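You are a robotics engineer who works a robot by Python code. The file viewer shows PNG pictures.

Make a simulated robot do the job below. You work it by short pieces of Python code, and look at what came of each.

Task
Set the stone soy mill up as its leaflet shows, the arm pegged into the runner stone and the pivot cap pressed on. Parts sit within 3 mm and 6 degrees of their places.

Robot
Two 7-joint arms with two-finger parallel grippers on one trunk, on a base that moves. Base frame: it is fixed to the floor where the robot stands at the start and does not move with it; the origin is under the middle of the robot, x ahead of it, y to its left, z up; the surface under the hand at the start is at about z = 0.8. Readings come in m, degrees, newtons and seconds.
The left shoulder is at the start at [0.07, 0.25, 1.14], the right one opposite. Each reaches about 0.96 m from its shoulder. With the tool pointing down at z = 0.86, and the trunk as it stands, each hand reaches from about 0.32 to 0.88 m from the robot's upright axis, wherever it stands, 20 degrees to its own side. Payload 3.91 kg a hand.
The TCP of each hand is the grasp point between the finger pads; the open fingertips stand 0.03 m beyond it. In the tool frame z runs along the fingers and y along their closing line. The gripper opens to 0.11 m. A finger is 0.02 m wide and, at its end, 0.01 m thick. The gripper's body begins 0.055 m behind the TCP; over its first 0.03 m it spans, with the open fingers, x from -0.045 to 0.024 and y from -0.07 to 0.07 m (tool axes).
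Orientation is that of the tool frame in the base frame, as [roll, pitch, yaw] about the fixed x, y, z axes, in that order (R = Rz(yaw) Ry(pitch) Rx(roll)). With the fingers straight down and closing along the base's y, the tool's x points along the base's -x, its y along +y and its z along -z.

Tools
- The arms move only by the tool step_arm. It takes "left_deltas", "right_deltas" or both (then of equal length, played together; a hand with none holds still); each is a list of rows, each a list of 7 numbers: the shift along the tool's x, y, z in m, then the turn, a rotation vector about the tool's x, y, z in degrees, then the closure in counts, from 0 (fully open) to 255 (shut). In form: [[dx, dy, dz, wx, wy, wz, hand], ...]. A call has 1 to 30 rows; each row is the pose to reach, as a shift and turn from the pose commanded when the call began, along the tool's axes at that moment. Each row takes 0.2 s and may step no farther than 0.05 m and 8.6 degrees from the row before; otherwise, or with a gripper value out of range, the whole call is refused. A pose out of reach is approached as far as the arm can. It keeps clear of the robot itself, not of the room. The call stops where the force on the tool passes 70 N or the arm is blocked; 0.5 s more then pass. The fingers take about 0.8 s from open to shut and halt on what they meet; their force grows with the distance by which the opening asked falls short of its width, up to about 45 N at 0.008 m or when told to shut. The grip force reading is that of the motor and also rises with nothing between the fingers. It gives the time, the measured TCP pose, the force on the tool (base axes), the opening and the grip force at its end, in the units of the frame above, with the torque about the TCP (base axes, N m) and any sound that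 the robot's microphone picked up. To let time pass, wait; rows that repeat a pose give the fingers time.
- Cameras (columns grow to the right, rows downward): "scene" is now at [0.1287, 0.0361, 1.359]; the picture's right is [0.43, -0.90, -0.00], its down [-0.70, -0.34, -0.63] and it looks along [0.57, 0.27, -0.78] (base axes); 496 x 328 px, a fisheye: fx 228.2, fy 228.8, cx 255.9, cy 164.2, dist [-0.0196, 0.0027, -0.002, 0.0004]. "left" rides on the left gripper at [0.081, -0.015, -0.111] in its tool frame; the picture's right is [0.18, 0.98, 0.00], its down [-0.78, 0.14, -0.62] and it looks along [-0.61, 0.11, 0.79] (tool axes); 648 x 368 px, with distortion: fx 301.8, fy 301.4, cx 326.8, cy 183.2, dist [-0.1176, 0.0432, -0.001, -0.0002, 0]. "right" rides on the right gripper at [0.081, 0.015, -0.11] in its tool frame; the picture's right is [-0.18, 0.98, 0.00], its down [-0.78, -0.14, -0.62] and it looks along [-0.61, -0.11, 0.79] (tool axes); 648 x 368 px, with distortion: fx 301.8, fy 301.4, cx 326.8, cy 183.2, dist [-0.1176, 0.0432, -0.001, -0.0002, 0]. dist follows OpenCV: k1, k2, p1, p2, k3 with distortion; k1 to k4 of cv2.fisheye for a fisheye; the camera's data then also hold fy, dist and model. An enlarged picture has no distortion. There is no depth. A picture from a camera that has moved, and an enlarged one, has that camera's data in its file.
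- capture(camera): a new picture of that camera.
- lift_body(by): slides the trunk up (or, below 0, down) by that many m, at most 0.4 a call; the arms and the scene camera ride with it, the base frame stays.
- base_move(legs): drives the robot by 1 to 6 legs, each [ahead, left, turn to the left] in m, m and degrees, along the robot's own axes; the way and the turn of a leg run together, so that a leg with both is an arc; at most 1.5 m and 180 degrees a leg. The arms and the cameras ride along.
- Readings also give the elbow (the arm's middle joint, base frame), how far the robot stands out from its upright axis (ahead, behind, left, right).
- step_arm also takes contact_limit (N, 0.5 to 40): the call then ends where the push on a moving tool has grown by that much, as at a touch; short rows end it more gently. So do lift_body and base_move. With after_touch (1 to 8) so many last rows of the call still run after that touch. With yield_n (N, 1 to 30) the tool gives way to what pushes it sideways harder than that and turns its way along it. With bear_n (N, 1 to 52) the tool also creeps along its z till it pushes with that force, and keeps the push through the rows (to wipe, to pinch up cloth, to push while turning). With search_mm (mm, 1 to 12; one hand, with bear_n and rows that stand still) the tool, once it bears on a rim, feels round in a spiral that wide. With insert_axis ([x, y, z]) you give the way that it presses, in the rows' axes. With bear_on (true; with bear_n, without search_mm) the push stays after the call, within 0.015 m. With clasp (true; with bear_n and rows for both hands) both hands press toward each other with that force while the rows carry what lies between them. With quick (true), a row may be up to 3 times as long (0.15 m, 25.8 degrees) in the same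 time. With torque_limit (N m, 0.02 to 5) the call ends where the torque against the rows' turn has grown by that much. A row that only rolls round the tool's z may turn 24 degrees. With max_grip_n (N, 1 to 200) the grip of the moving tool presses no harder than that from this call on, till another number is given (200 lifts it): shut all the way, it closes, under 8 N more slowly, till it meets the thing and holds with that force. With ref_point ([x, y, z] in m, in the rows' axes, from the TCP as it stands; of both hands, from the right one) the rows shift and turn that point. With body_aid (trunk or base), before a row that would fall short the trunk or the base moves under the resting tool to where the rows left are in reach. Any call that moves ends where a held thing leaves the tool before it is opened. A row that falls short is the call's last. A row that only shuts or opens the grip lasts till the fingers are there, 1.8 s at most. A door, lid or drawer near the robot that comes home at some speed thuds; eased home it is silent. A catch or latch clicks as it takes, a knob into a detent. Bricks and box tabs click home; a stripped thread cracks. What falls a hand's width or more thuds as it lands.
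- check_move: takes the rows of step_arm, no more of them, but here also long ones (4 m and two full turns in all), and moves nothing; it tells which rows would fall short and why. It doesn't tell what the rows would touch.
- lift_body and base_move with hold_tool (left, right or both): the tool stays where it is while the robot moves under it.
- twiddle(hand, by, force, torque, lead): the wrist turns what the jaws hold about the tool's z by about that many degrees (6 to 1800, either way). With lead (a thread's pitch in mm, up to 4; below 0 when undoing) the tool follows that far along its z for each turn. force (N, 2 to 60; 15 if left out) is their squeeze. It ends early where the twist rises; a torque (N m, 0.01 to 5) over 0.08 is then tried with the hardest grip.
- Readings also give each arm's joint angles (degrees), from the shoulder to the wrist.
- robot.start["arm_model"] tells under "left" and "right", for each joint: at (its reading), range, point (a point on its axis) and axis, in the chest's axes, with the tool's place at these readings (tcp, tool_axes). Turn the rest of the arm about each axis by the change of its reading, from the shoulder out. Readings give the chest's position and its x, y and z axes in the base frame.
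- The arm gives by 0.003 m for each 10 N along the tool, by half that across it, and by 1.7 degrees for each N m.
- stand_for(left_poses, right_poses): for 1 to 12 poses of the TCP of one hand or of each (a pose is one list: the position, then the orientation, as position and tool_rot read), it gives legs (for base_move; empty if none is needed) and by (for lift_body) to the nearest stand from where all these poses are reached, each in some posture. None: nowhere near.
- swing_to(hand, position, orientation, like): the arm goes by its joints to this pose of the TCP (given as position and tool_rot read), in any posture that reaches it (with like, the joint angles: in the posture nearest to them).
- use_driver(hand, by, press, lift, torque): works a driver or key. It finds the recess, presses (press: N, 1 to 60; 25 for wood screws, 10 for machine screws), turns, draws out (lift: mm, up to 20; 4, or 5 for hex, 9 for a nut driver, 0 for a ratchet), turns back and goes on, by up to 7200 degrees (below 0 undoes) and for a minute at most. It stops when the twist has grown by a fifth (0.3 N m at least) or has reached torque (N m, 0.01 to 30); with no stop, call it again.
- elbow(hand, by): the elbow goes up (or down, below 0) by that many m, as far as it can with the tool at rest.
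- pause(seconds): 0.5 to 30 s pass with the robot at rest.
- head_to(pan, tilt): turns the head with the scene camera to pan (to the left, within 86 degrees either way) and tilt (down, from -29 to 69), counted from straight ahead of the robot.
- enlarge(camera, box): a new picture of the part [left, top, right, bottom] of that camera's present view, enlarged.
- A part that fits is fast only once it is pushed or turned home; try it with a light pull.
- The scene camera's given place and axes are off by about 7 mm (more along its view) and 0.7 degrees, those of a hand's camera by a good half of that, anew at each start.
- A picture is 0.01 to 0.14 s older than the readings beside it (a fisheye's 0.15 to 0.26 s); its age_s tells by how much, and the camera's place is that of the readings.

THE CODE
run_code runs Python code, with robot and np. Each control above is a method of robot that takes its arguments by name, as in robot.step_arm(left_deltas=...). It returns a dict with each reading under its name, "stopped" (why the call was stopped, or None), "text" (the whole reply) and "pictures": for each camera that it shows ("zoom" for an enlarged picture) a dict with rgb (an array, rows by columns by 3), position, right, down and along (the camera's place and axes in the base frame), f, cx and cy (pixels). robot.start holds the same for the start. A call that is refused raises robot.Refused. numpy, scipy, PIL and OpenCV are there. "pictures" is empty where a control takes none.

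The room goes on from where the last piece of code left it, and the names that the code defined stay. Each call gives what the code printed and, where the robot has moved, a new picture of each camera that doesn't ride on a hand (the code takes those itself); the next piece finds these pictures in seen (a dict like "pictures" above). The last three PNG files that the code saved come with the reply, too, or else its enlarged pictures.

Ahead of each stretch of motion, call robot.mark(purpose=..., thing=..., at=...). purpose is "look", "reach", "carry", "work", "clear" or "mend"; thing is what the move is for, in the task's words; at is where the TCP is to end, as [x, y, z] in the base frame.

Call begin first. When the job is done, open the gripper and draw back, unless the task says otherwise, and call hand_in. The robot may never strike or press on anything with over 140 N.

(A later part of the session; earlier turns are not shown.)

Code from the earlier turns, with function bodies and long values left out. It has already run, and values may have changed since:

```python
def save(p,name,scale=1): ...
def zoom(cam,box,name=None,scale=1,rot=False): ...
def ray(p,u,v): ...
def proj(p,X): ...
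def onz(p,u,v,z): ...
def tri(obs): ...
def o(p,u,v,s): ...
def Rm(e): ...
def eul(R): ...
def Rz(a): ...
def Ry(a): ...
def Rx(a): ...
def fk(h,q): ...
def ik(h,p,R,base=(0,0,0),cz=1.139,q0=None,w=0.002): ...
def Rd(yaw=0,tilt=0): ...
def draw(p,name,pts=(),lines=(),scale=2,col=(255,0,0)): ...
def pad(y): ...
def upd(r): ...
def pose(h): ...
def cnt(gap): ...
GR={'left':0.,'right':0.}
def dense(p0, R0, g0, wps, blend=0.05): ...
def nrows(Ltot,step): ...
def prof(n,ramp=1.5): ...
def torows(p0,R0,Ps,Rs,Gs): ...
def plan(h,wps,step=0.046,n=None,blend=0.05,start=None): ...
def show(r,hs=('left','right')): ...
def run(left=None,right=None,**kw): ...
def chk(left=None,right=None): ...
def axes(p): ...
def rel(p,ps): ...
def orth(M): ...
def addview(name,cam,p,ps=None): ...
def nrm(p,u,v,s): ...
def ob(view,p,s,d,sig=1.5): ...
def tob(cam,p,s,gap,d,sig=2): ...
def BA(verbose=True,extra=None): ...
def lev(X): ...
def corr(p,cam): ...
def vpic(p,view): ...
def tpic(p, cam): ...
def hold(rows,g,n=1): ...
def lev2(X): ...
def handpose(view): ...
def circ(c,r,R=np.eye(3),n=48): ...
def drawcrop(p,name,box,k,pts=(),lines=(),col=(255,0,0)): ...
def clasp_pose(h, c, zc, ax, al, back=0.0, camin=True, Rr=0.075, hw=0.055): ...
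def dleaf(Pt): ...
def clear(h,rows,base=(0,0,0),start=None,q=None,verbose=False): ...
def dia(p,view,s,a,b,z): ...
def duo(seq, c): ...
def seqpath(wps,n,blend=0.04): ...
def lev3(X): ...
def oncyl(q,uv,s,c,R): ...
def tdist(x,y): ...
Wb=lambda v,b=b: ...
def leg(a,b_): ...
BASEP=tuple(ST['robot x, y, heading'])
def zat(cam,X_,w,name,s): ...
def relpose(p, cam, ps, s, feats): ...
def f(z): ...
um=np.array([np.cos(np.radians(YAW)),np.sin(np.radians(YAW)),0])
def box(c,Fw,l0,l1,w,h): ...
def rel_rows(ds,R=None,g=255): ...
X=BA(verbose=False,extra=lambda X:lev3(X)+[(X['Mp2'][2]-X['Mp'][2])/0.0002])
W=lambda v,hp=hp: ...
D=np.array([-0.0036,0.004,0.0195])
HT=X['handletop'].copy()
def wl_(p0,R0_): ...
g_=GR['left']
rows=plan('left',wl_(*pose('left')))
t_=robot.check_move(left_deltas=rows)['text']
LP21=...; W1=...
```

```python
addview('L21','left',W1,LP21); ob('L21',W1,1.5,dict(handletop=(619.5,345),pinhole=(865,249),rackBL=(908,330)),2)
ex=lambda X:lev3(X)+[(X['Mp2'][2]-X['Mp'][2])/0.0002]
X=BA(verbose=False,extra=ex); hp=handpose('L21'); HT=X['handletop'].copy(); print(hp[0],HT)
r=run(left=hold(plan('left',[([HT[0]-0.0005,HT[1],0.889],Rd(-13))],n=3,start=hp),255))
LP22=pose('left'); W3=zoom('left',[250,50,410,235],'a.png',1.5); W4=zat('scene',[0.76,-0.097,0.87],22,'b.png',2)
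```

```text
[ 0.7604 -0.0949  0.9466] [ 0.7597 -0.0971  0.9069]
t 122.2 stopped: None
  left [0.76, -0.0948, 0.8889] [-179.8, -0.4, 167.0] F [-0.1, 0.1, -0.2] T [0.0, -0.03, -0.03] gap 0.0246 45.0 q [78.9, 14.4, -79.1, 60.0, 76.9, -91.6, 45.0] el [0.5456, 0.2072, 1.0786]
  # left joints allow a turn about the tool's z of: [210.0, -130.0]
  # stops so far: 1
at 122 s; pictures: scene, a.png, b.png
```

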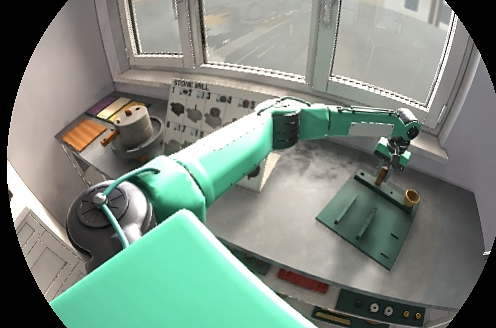

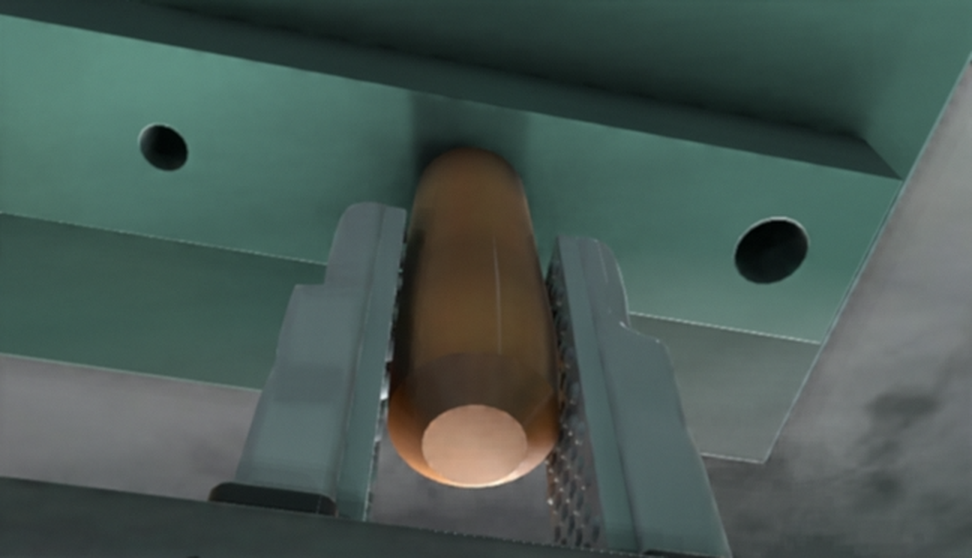

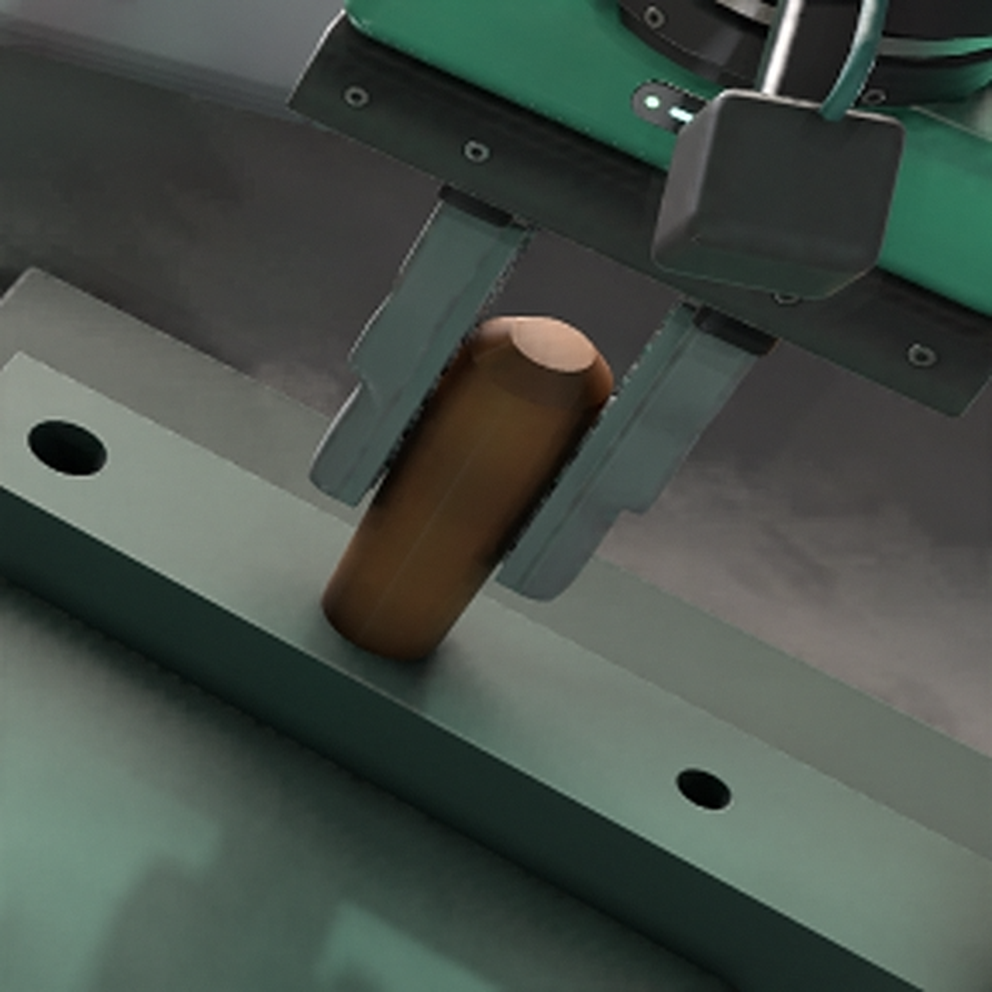

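```python
p0,R0_=pose('left'); BIG=X['Mp2']-um*0.0884; BIG[2]=0.942; print(BIG)
rows=plan('left',[(p0+[0,0,0.075],R0_),([0.63,0.0,1.025],Rd(-10)),([0.50,0.3,1.045],Rd(0)),([0.385,0.62,1.05],Rd(5)),([BIG[0]+0.001,BIG[1]-0.001,1.043],Rd(5))],blend=0.045)
print(len(rows),clear('left',rows,BASEP)); t_=robot.check_move(left_deltas=rows)['text']; print(t_)
if t_.startswith('every'):
    robot.mark(purpose='carry',thing='handle',at=[float(BIG[0]),float(BIG[1]),1.0])
    r=run(left=rows)
    LP23=pose('left'); Y1=zoom('left',[250,50,410,235],'a.png',1.5); Y2=zat('scene',[0.37,0.80,0.98],20,'b.png',2); Y3=zoom('left',[280,55,370,125],'c.png',1.5)
```

```text
[0.3483 0.798  0.942 ]
26 (array([0.081, 0.081]), array([  84.,  123.,  -75.,   80.,   92., -100.,  -24.]))
every row is in reach
t 128.4 stopped: None
  left [0.3529, 0.7944, 1.0394] [-179.7, 0.1, -175.2] F [-0.1, 0.2, -0.3] T [0.02, 0.02, -0.01] gap 0.0243 45.0 q [83.0, 123.7, -76.4, 81.5, 93.0, -98.1, -23.0] el [0.0347, 0.6065, 1.1755]
  # left joints allow a turn about the tool's z of: [140.0, -190.0]
  # stops so far: 1
at 128 s; pictures: scene, a.png, b.png, c.png
```

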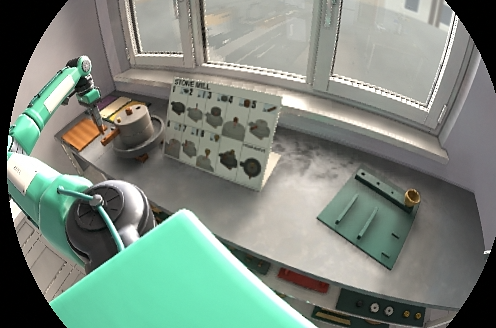

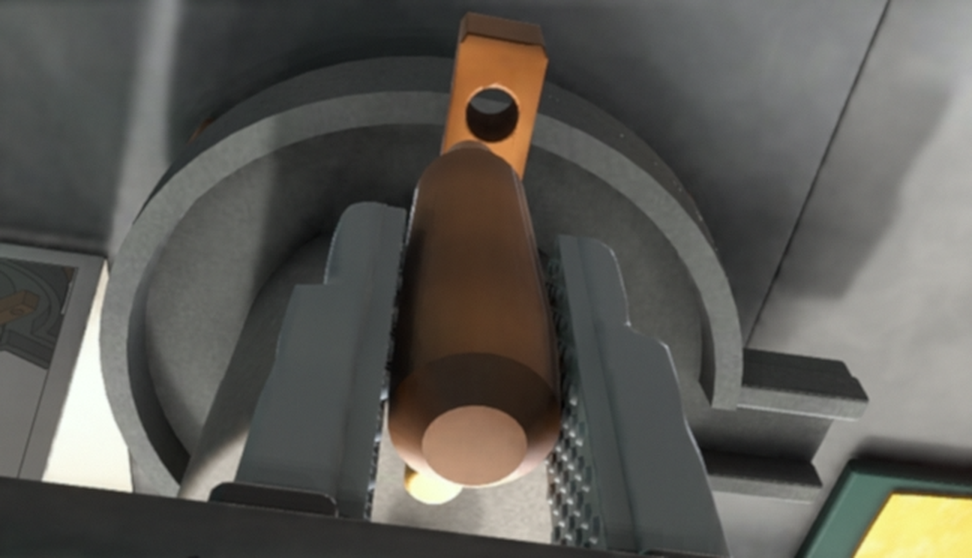

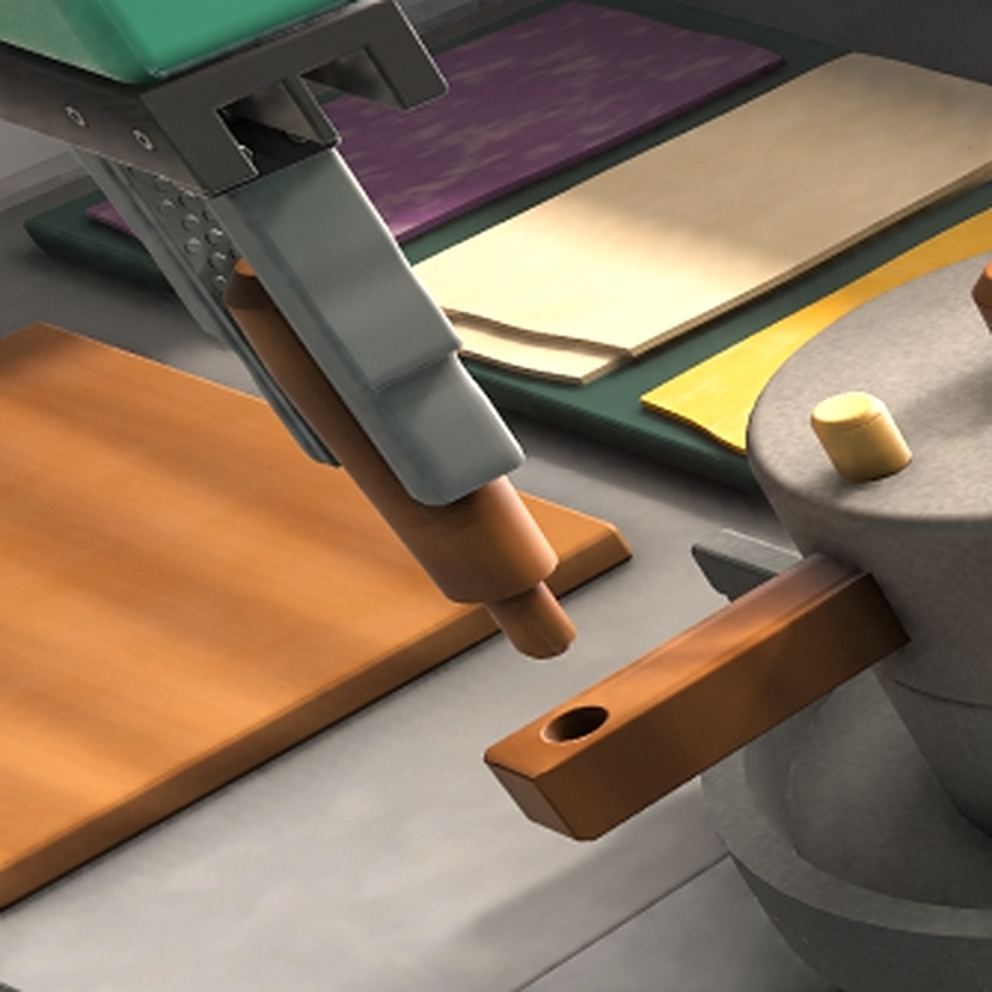

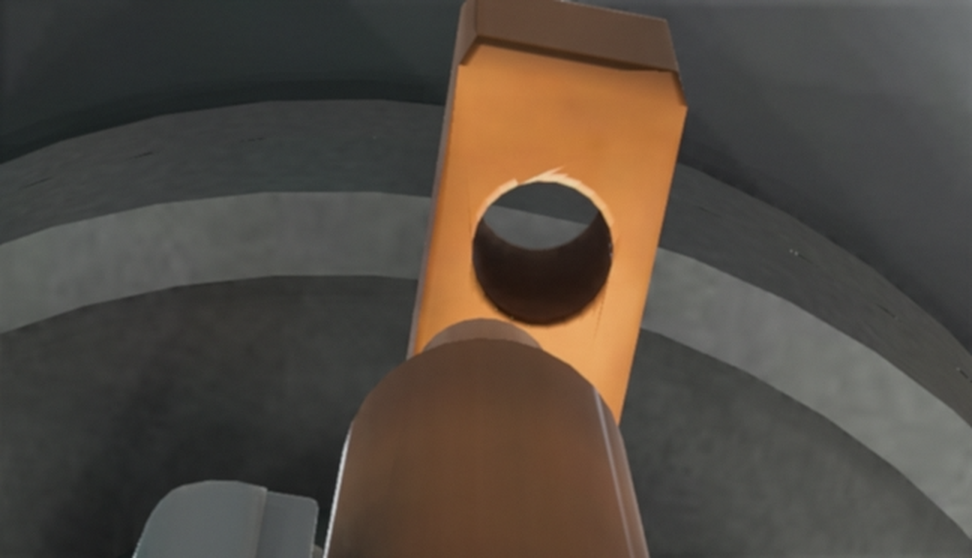

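```python
addview('L23','left',Y3,LP23); addview('S23','scene',Y2)
ob('L23',Y3,1.5,dict(Mbig=(542,252)),2.5); ob('S23',Y2,2,dict(Mbig=(576,724),Mpeg=(843,407)),2); ob('L23',Y1,1.5,dict(Mpeg=(433,488)),3)
X=BA(verbose=False,extra=ex); hp=handpose('L23'); print(hp[0],eul(hp[1]),X['Mbig'],X['Mpeg'])
qa,qb=vpic(Y3,'L23'),vpic(Y2,'S23'); T_=lambda P_:hp[1].T@(P_-hp[0])
ten,e=tri([o(qa,483,386,1.5),o(qb,546,636,2)]); sh,e2=tri([o(qa,481,465,1.5),o(qb,502,577,2)])
print('hole',T_(X['Mbig']),'tenon',T_(ten),e,'shoulder',T_(sh),e2,'top',onz(*o(tpic(Y1,'left'),474,444,1.5),-0.018))
ls=[circ(ten,0.006,hp[1]),circ(sh,0.0108,hp[1]),circ(X['Mbig'],0.0066)]
drawcrop(qb,'a.png',(200,240,350,390),6,lines=ls); drawcrop(qa,'b.png',(210,90,450,372),3,lines=ls)
```

```text
[0.3525 0.7947 1.0393] [-179.7478    0.1396 -175.174 ] [0.3484 0.7977 0.9418] [0.4361 0.8058 0.9764]
hole [0.0041 0.0038 0.0974] tenon [ 0.0004 -0.0009  0.0739] [0.0001, 0.0001] shoulder [ 0.001  -0.001   0.0577] [0.0001, 0.0001] top [ 0.0009  0.0002 -0.018 ]
at 128 s; pictures: a.png, b.png
```

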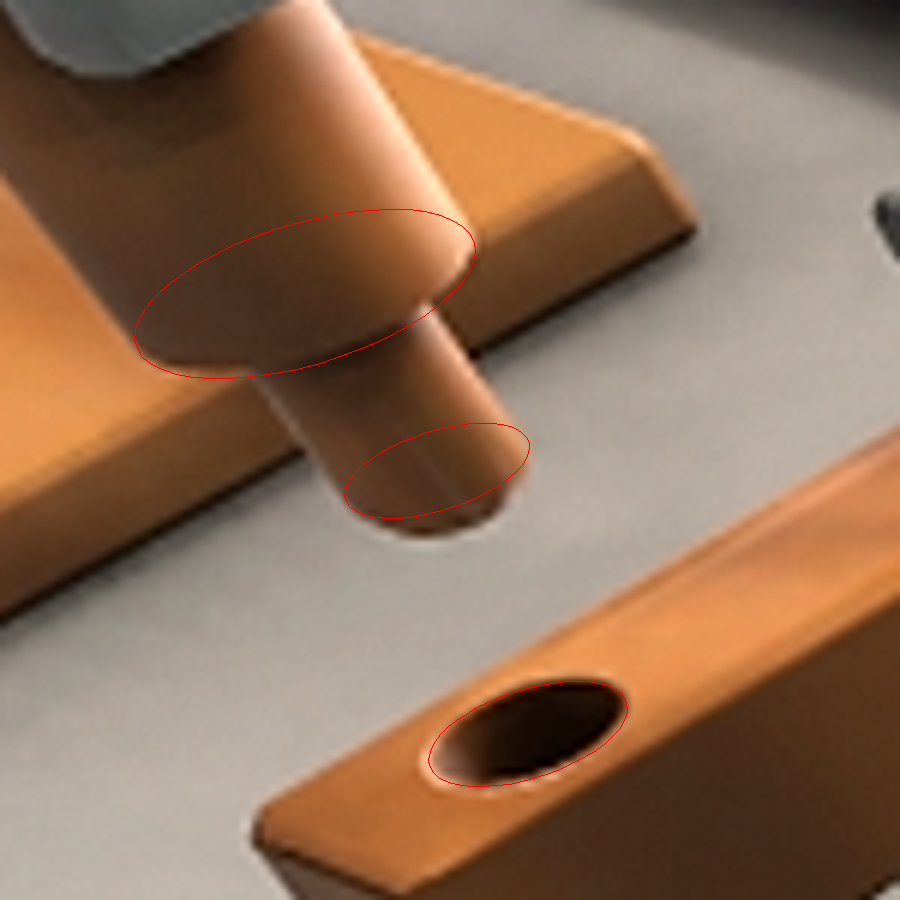

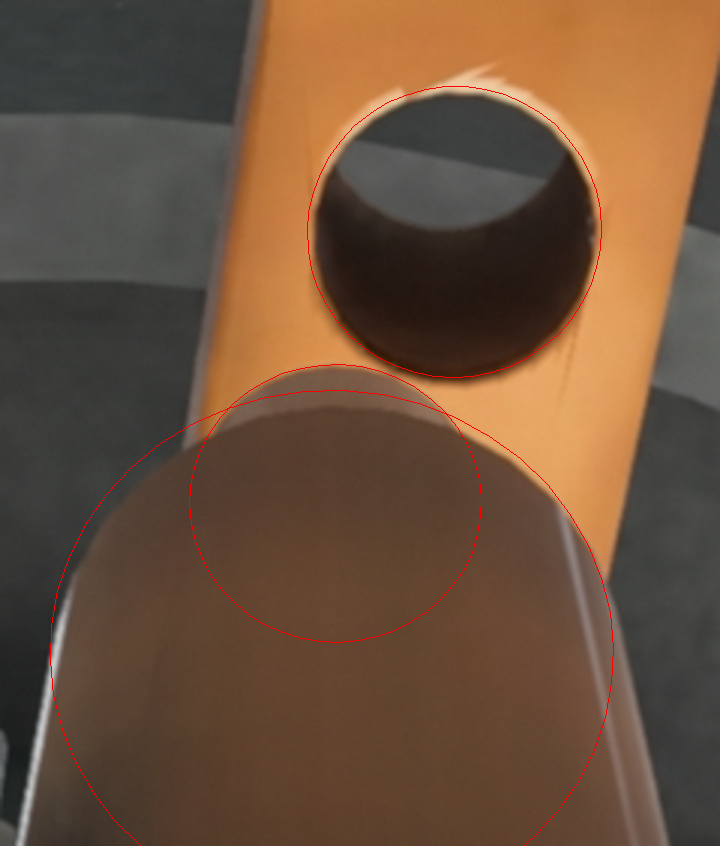

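```python
TEN=T_(ten)
D=np.array([0.0037,0.0047,0.018])
r=run(left=[list(map(float,D*s))+[0,0,0,255] for s in (0.4,0.85,1)])
LP24=pose('left'); Y4=zoom('left',[280,55,370,125],'a.png',1.5); Y5=zat('scene',[0.36,0.80,0.96],18,'b.png',2)
```

```text
t 129.5 stopped: None
  left [0.3485, 0.8002, 1.0226] [-179.7, 0.1, -175.2] F [0.3, -0.2, 0.3] T [0.01, -0.01, 0.02] gap 0.0243 45.0 q [83.7, 124.1, -79.1, 81.0, 92.9, -96.0, -24.0] el [0.0334, 0.6055, 1.1722]
  # left joints allow a turn about the tool's z of: [140.0, -190.0]
  # stops so far: 1
at 129 s; pictures: scene, a.png, b.png
```

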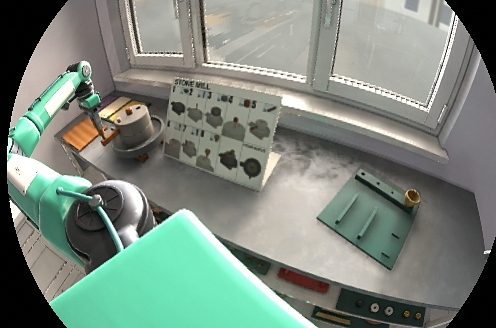

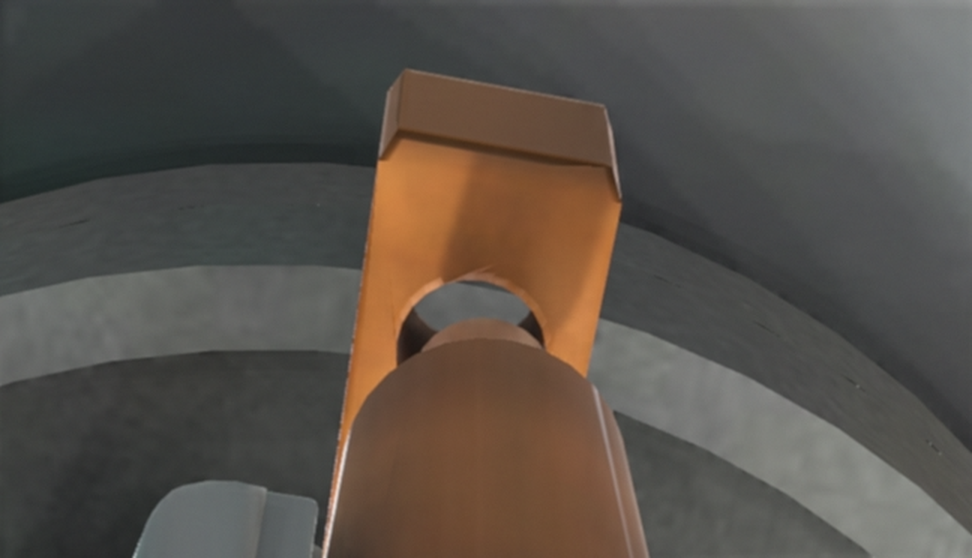

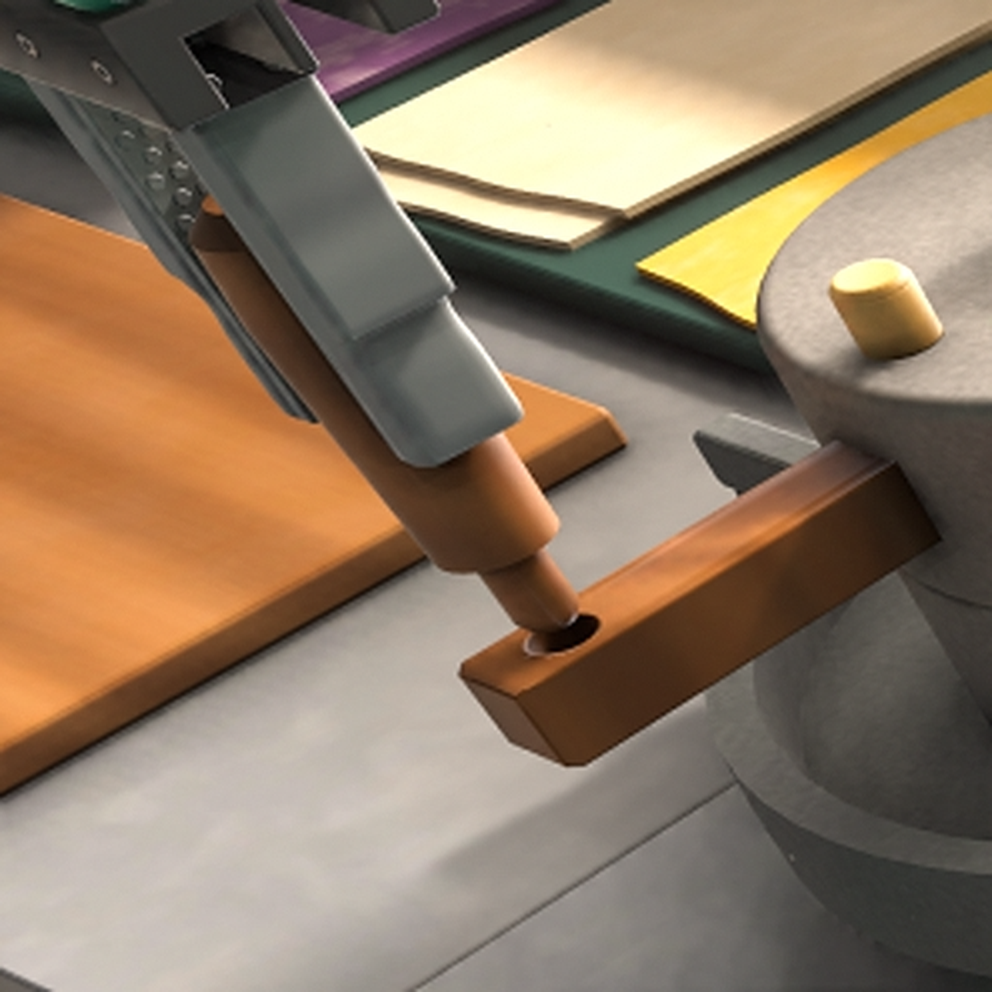

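```python
robot.mark(purpose='work',thing='handle',at=[0.3485,0.799,1.0])
rows=[[0.0003,-0.0011,z,0,0,0,255] for z in (0.002,0.006,0.010,0.014,0.018,0.022,0.025,0.0265)]
r=run(left=rows,contact_limit=10)
Y6=zoom('left',[250,50,410,235],'a.png',1.5); Y7=zat('scene',[0.36,0.80,0.96],18,'b.png',2)
```

```text
t 131.4 stopped: None
  left [0.348, 0.7995, 0.9996] [-179.7, 0.2, -175.2] F [-0.8, 0.3, 8.4] T [0.04, -0.01, -0.02] gap 0.0243 44.7 q [87.1, 124.2, -83.9, 81.6, 91.4, -93.7, -23.8] el [0.0323, 0.6076, 1.1633]
  # left joints allow a turn about the tool's z of: [140.0, -190.0]
  # stops so far: 1
at 131 s; pictures: scene, a.png, b.png
```

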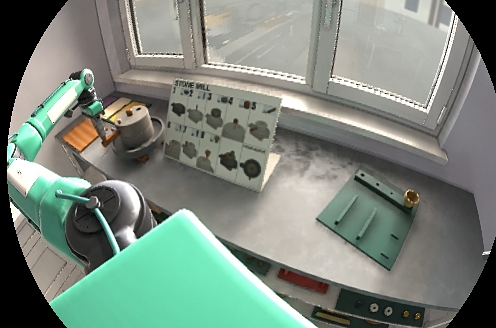

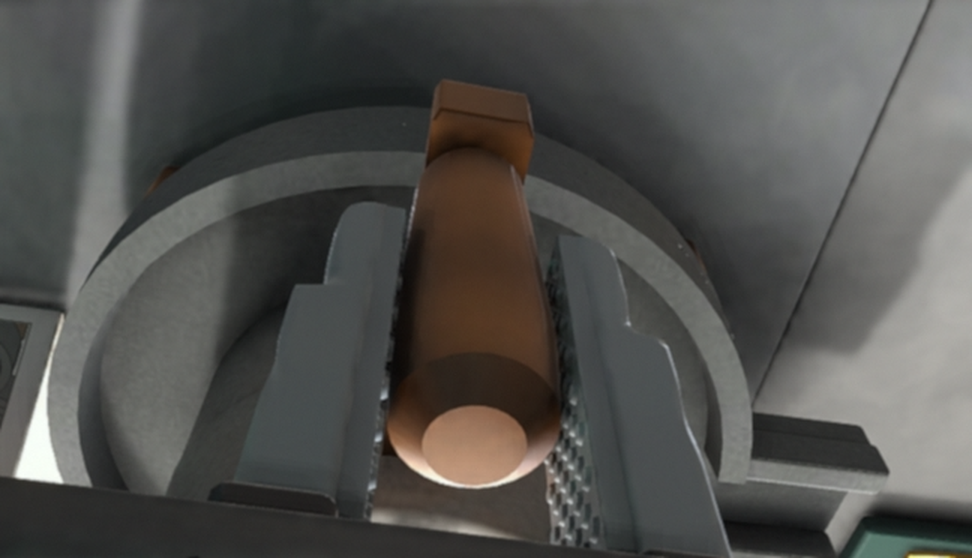

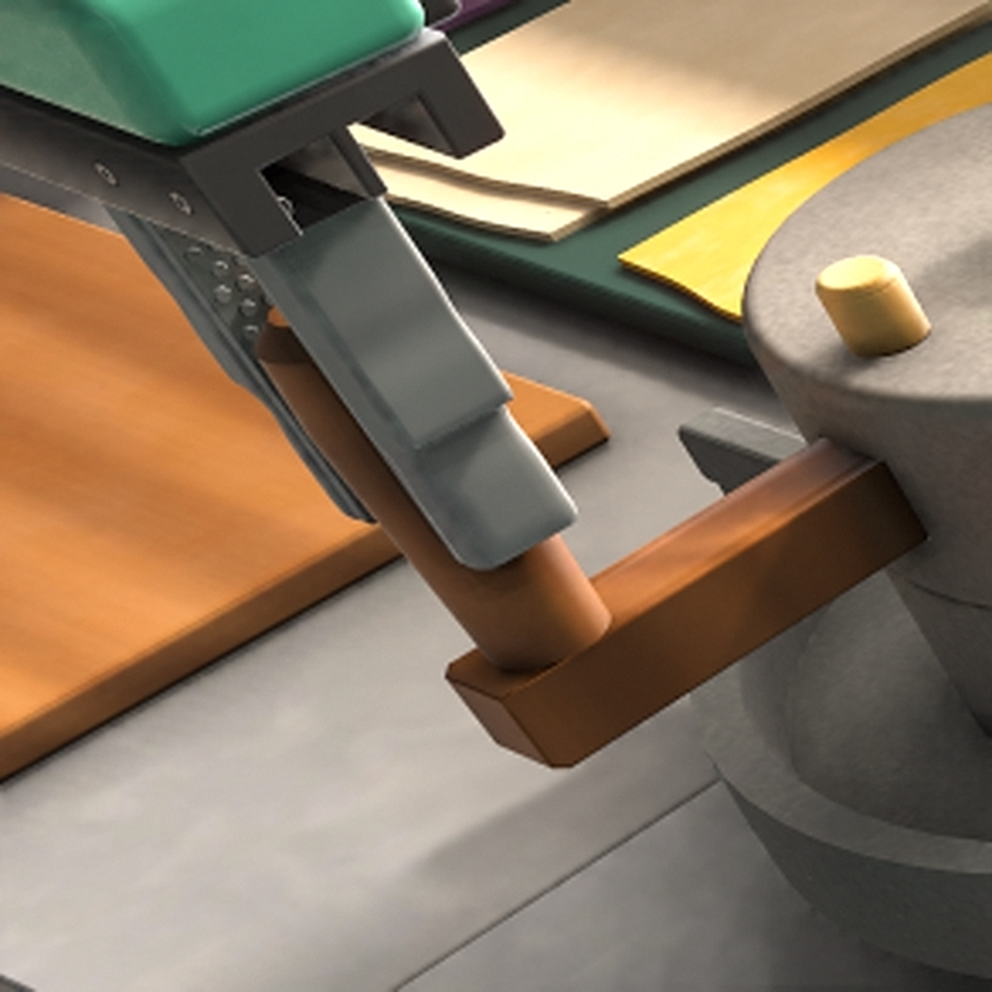

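```python
HO=X['hopper'].copy()
def wl_(p0,R0_): return [(p0+[0,0,0.09],R0_),([0.41,0.6,1.06],Rd(4),cnt(0.06)),([0.52,0.25,1.02],Rd(-4),cnt(0.082)),([HO[0]-0.02,HO[1]+0.035,0.955],Rd(-13)),([HO[0],HO[1],0.915],)]
g_=GR['left']; GR['left']=cnt(0.046); rows=plan('left',wl_(*pose('left')),blend=0.04); GR['left']=g_
print(len(rows),clear('left',rows,BASEP)); t_=robot.check_move(left_deltas=rows)['text']; print(t_)
if t_.startswith('every') and len(rows)<=30:
    robot.mark(purpose='clear',thing='handle',at=[0.348,0.8,1.07])
    r=run(left=[[0,0,-0.002,0,0,0,round(cnt(0.046))]])
    robot.mark(purpose='reach',thing='hopper',at=[float(HO[0]),float(HO[1]),0.878])
    r=run(left=plan('left',wl_(*pose('left')),blend=0.04))
    LP25=pose('left'); Z1=zoom('left',[215,20,435,200],'a.png',1.5); Z2=zat('scene',[0.42,0.804,0.965],24,'b.png',2)
```

```text
28 (array([0.0708, 0.0826]), array([ 83.,  -2., -82.,  44.,  79., -92.,  47.]))
every row is in reach
t 132.2 stopped: None
  left [0.3472, 0.8006, 0.9981] [-179.7, 0.1, -175.2] F [1.1, -0.4, -1.2] T [-0.02, -0.02, -0.01] gap 0.0462 0.1 q [87.0, 124.3, -84.0, 81.8, 91.4, -93.5, -23.8] el [0.0316, 0.6042, 1.1641]
  # left joints allow a turn about the tool's z of: [140.0, -190.0]
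  # stops so far: 1
t 139.0 stopped: None
  left [0.731, -0.2256, 0.9102] [179.7, 0.0, 167.1] F [-0.1, -0.6, 0.2] T [0.0, 0.01, 0.0] gap 0.0825 0.0 q [81.2, -3.7, -78.1, 43.6, 74.6, -92.1, 46.9] el [0.524, 0.0841, 1.0934]
  # left joints allow a turn about the tool's z of: [210.0, -130.0]
  # stops so far: 1
at 139 s; pictures: scene, a.png, b.png
```

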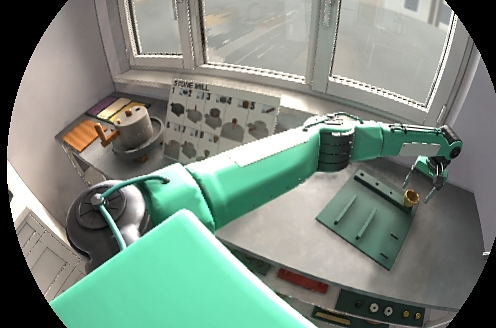

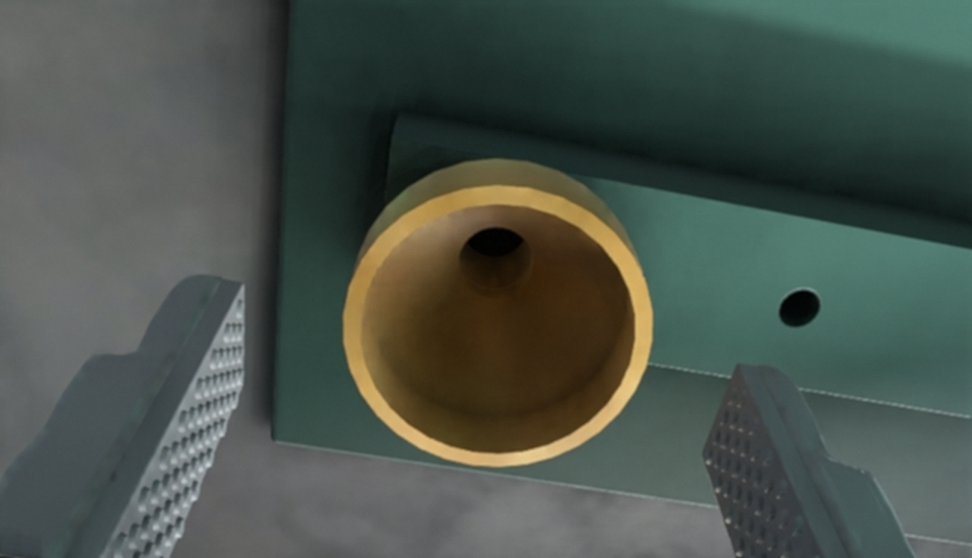

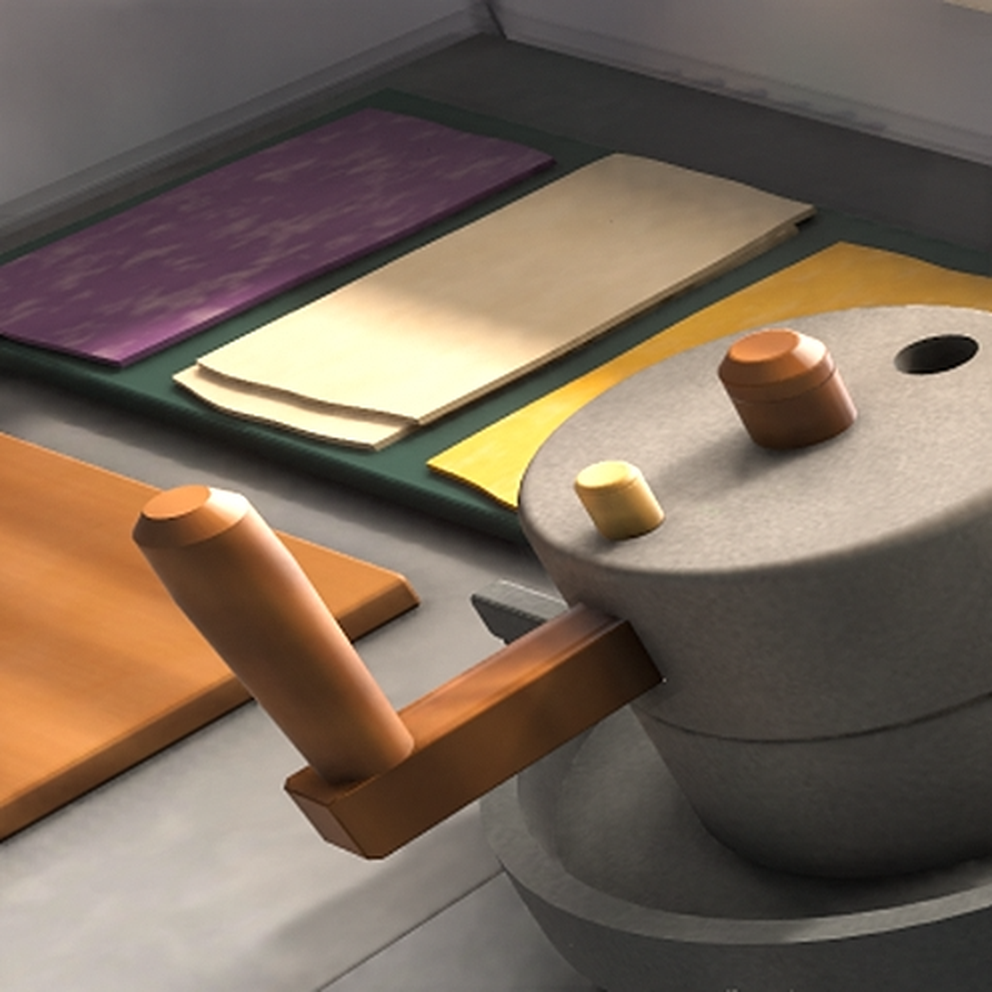

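```python
addview('L25','left',Z1,LP25); ob('L25',Z1,1.5,dict(rackpeg=(799.5,307.5)),2); ob('L21',W1,1.5,dict(rackpeg=(384,158.5)),2)
X=BA(verbose=False,extra=ex); hp=handpose('L25'); q=vpic(Z1,'L25')
def fitc(Pts):
    A=np.c_[2*Pts[:,:2],np.ones(len(Pts))]; s=np.linalg.lstsq(A,(Pts[:,:2]**2).sum(1),rcond=None)[0]; return s[:2],np.sqrt(s[2]+s[:2]@s[:2])
c_,r_=fitc(np.array([onz(*o(q,u,v,1.5),0.8693) for u,v in [(343,322),(653,322),(497,186),(497,467),(388,425),(609,423)]])); print(hp[0],c_,r_)
r=run(left=hold(plan('left',[([c_[0],c_[1],0.8785],Rd(-13))],n=3,start=hp),255),max_grip_n=20)
LP26=pose('left'); Z3=zoom('left',[225,50,425,220],'a.png',1.5); Z4=zat('scene',[0.73,-0.224,0.86],22,'b.png',2)
```

```text
[ 0.7306 -0.2257  0.9096] [ 0.73   -0.2236] 0.02821168471944659
t 141.9 stopped: None
  left [0.7296, -0.223, 0.878] [179.9, 0.2, 167.1] F [0.7, 0.7, -0.3] T [-0.01, -0.01, -0.01] gap 0.0553 16.6 q [80.0, -3.1, -81.3, 43.8, 76.1, -88.8, 47.2] el [0.5249, 0.0895, 1.0825]
  # left joints allow a turn about the tool's z of: [210.0, -130.0]
  # stops so far: 1
at 142 s; pictures: scene, a.png, b.png
```

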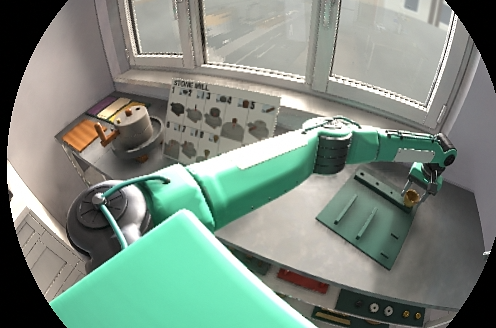

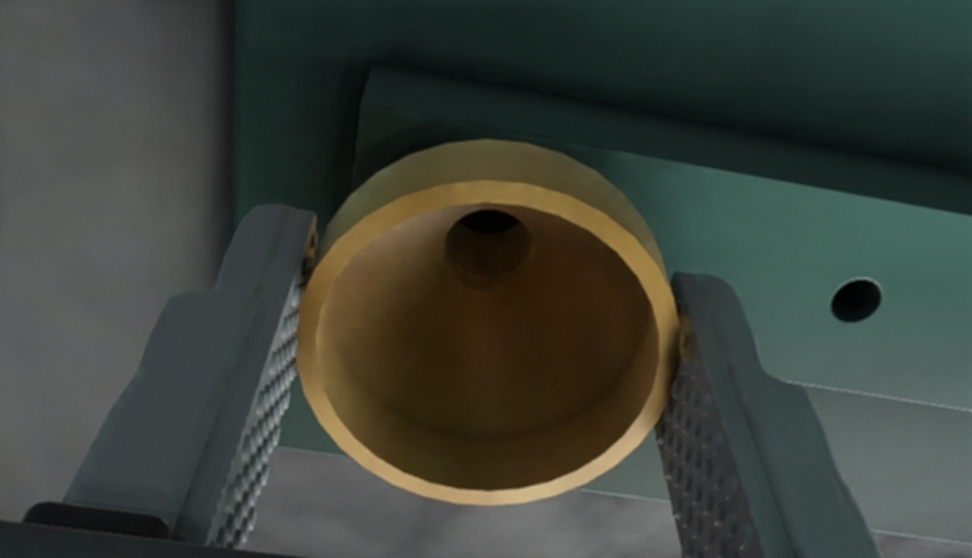

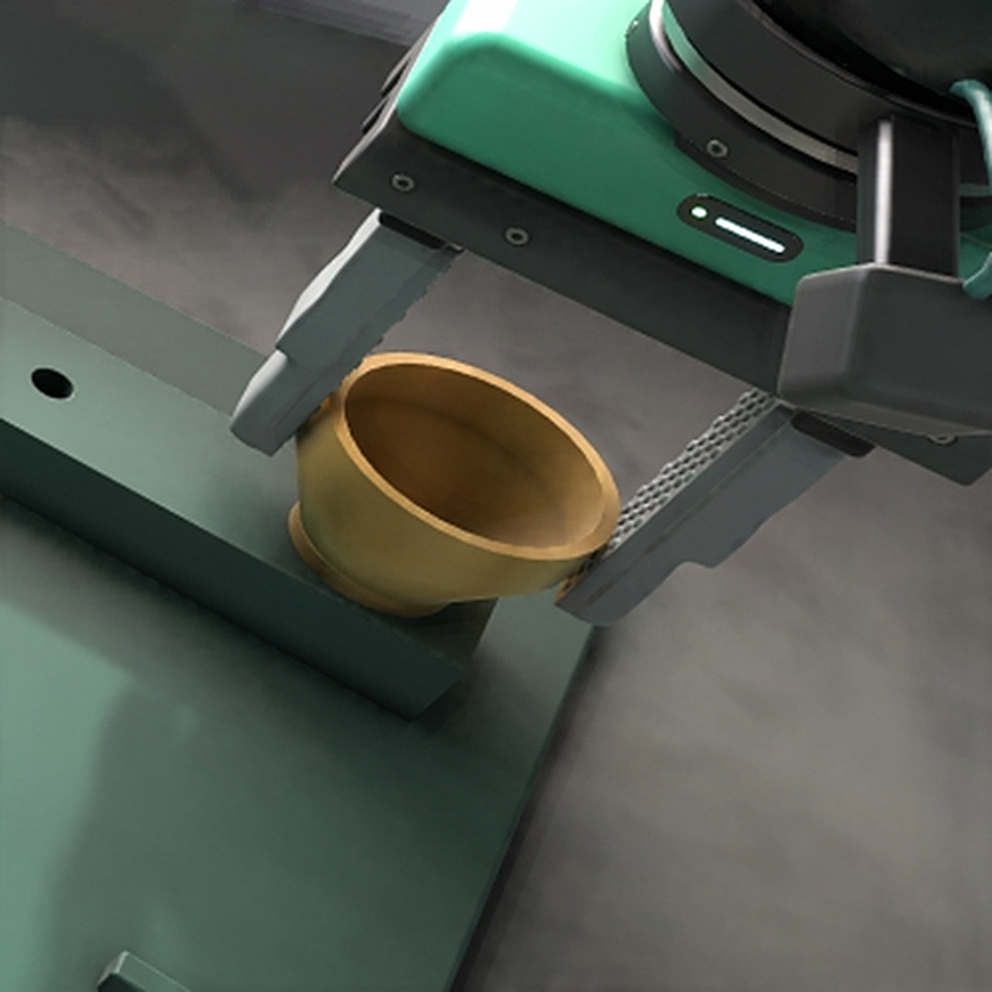

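```python
p0,R0_=pose('left'); FD=X['Mp2']+um*0.1008; FD[2]=0.9603; print(FD,X['Mf'])
t=tpic(Z3,'left'); HC=fitc(np.array([onz(*o(t,u,v,1.5),0.0087) for u,v in [(297,340),(679,345),(490,181),(488,505),(352,456),(627,457)]])); print('hopper in tool',HC)
rows=plan('left',[(p0+[0,0,0.07],R0_),([0.62,-0.05,1.01],Rd(-10)),([0.52,0.28,1.06],Rd(0)),([0.505,0.64,1.07],Rd(8)),([FD[0],FD[1]-0.001,1.063],Rd(10))],blend=0.04)
print(len(rows),clear('left',rows,BASEP)); t_=robot.check_move(left_deltas=rows)['text']; print(t_)
if t_.startswith('every') and len(rows)<=30:
    robot.mark(purpose='carry',thing='hopper',at=[float(FD[0]),float(FD[1]),1.008])
    r=run(left=rows)
    LP27=pose('left'); AA1=zoom('left',[225,0,425,220],'a.png',1.5); AA2=zat('scene',[0.52,0.813,0.995],20,'b.png',2); AA3=zoom('left',[275,20,385,130],'c.png',1.5)
```

```text
[0.5368 0.8145 0.9603] [0.5378 0.8145 0.9601]
hopper in tool (array([0.0007, 0.    ]), np.float64(0.027578284044346535))
27 (array([0.0743, 0.0871]), array([  81.,   93.,  -59.,   49.,   76., -107.,  -22.]))
every row is in reach
t 148.4 stopped: None
  left [0.5431, 0.8121, 1.0637] [179.9, -0.1, -170.0] F [0.6, 0.9, 0.0] T [-0.02, -0.01, 0.02] gap 0.0553 16.8 q [76.8, 93.5, -57.4, 50.8, 77.9, -105.4, -20.6] el [0.2411, 0.6116, 1.16]
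  # left joints allow a turn about the tool's z of: [150.0, -190.0]
  # stops so far: 1
at 148 s; pictures: scene, a.png, b.png, c.png
```

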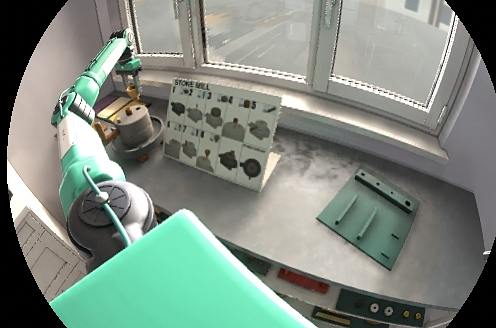

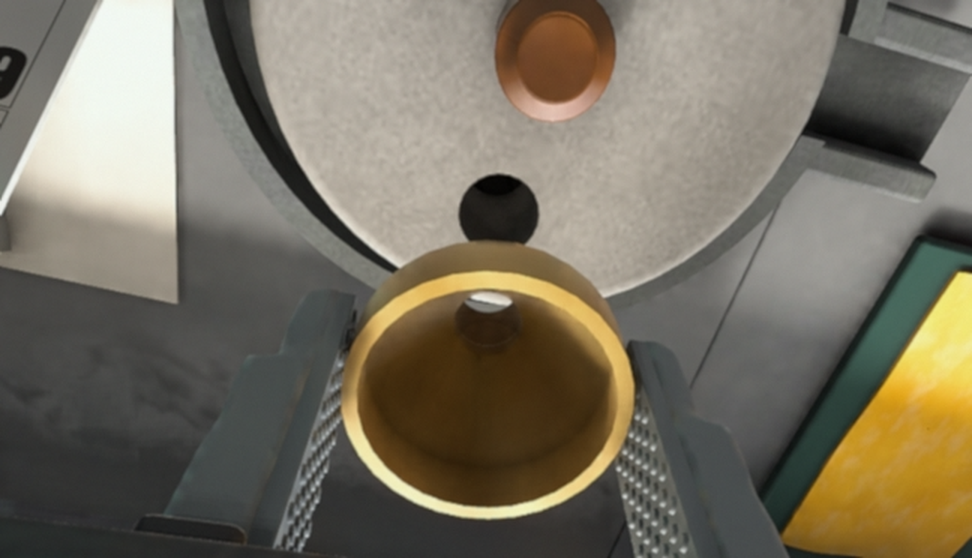

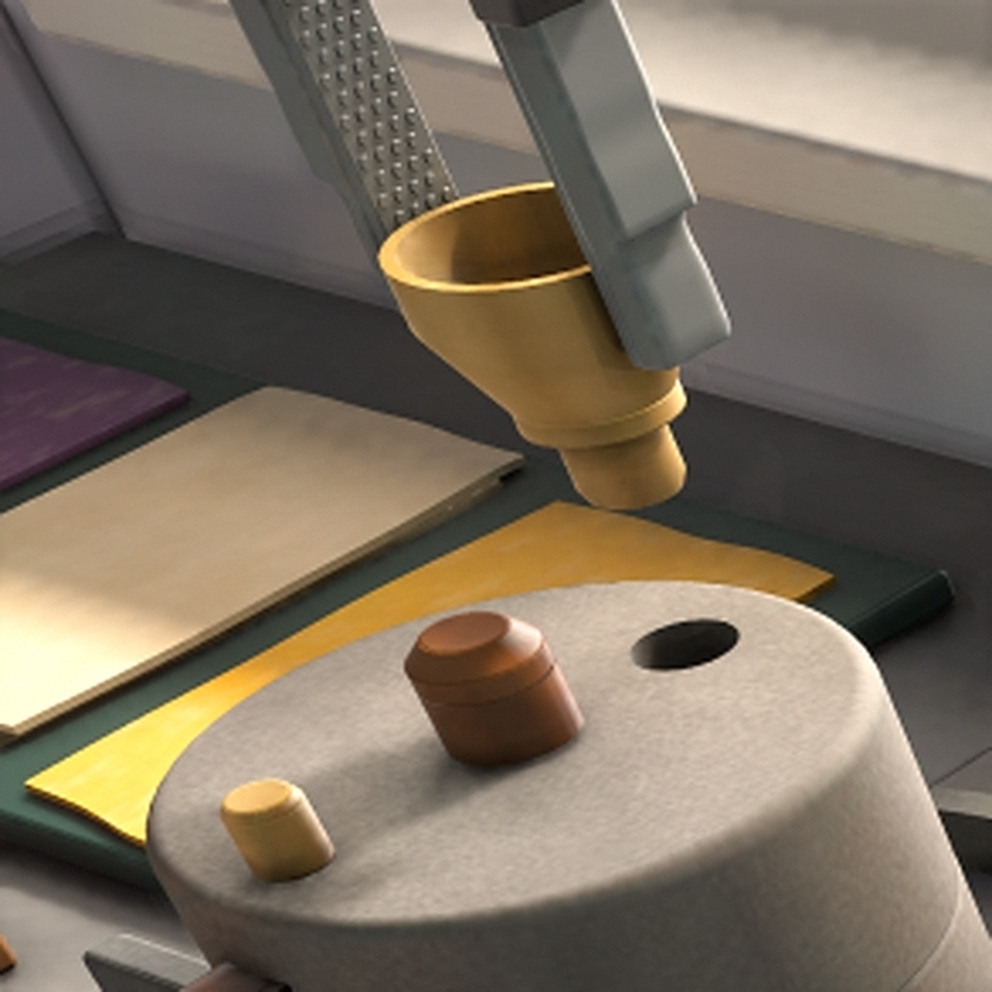

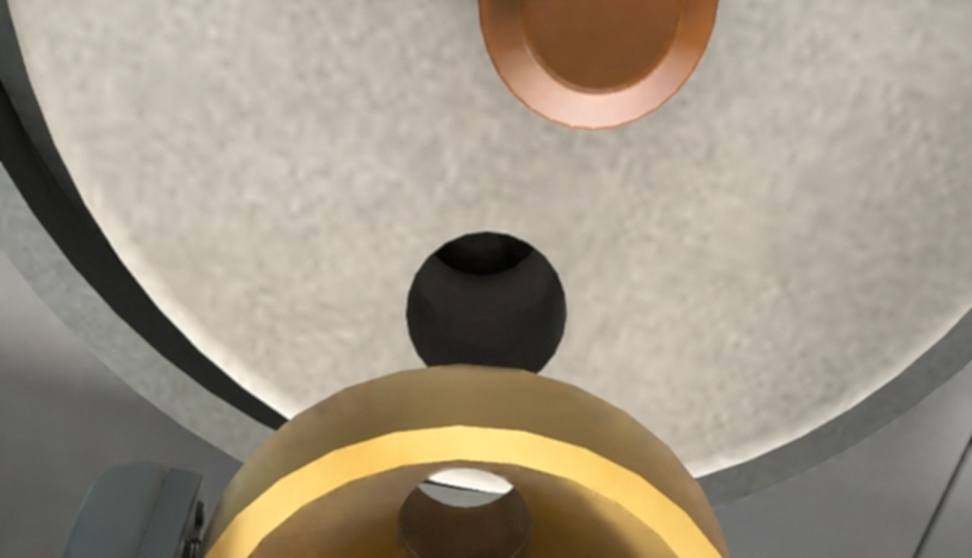

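```python
addview('L27','left',AA1,LP27); addview('S27','scene',AA2)
ob('L27',AA3,1.5,dict(Mf2=(486.5,312)),2); ob('L27',AA1,1.5,dict(Mcap=(556,55)),2)
ob('S27',AA2,2,dict(Mf2=(685,644),Mcap=(464,633),Mpeg=(256,796)),2)
ex2=lambda X:ex(X)+[(X['Mf2'][2]-X['Mp2'][2])/0.0002]
X=BA(verbose=False,extra=ex2); hp=handpose('L27'); print(hp[0],eul(hp[1]),X['Mf2'],X['Mcap'],X['Mpeg'])
T_=lambda P_:hp[1].T@(P_-hp[0]); W=lambda v,hp=hp: hp[0]+hp[1]@np.array(v)
print('hole',T_(X['Mf2']))
ls=[circ(W([0.0003,0,z]),r_,hp[1]) for z,r_ in((0.0095,0.0278),(0.0475,0.0172),(0.061,0.0112))]
drawcrop(vpic(AA2,'S27'),'a.png',(170,70,390,350),4,lines=ls+[circ(X['Mf2'],0.0117)])
drawcrop(vpic(AA1,'L27'),'b.png',(210,100,440,360),4,lines=ls+[circ(X['Mf2'],0.0117),circ(W([0.0003,0,0.063]),0.008,hp[1])])
```

```text
[0.5436 0.8134 1.0631] [ 179.9111   -0.1002 -170.0498] [0.537  0.8145 0.9604] [0.4914 0.8108 0.986 ] [0.4356 0.8057 0.9766]
hole [0.0062 0.0021 0.1027]
at 148 s; pictures: a.png, b.png
```

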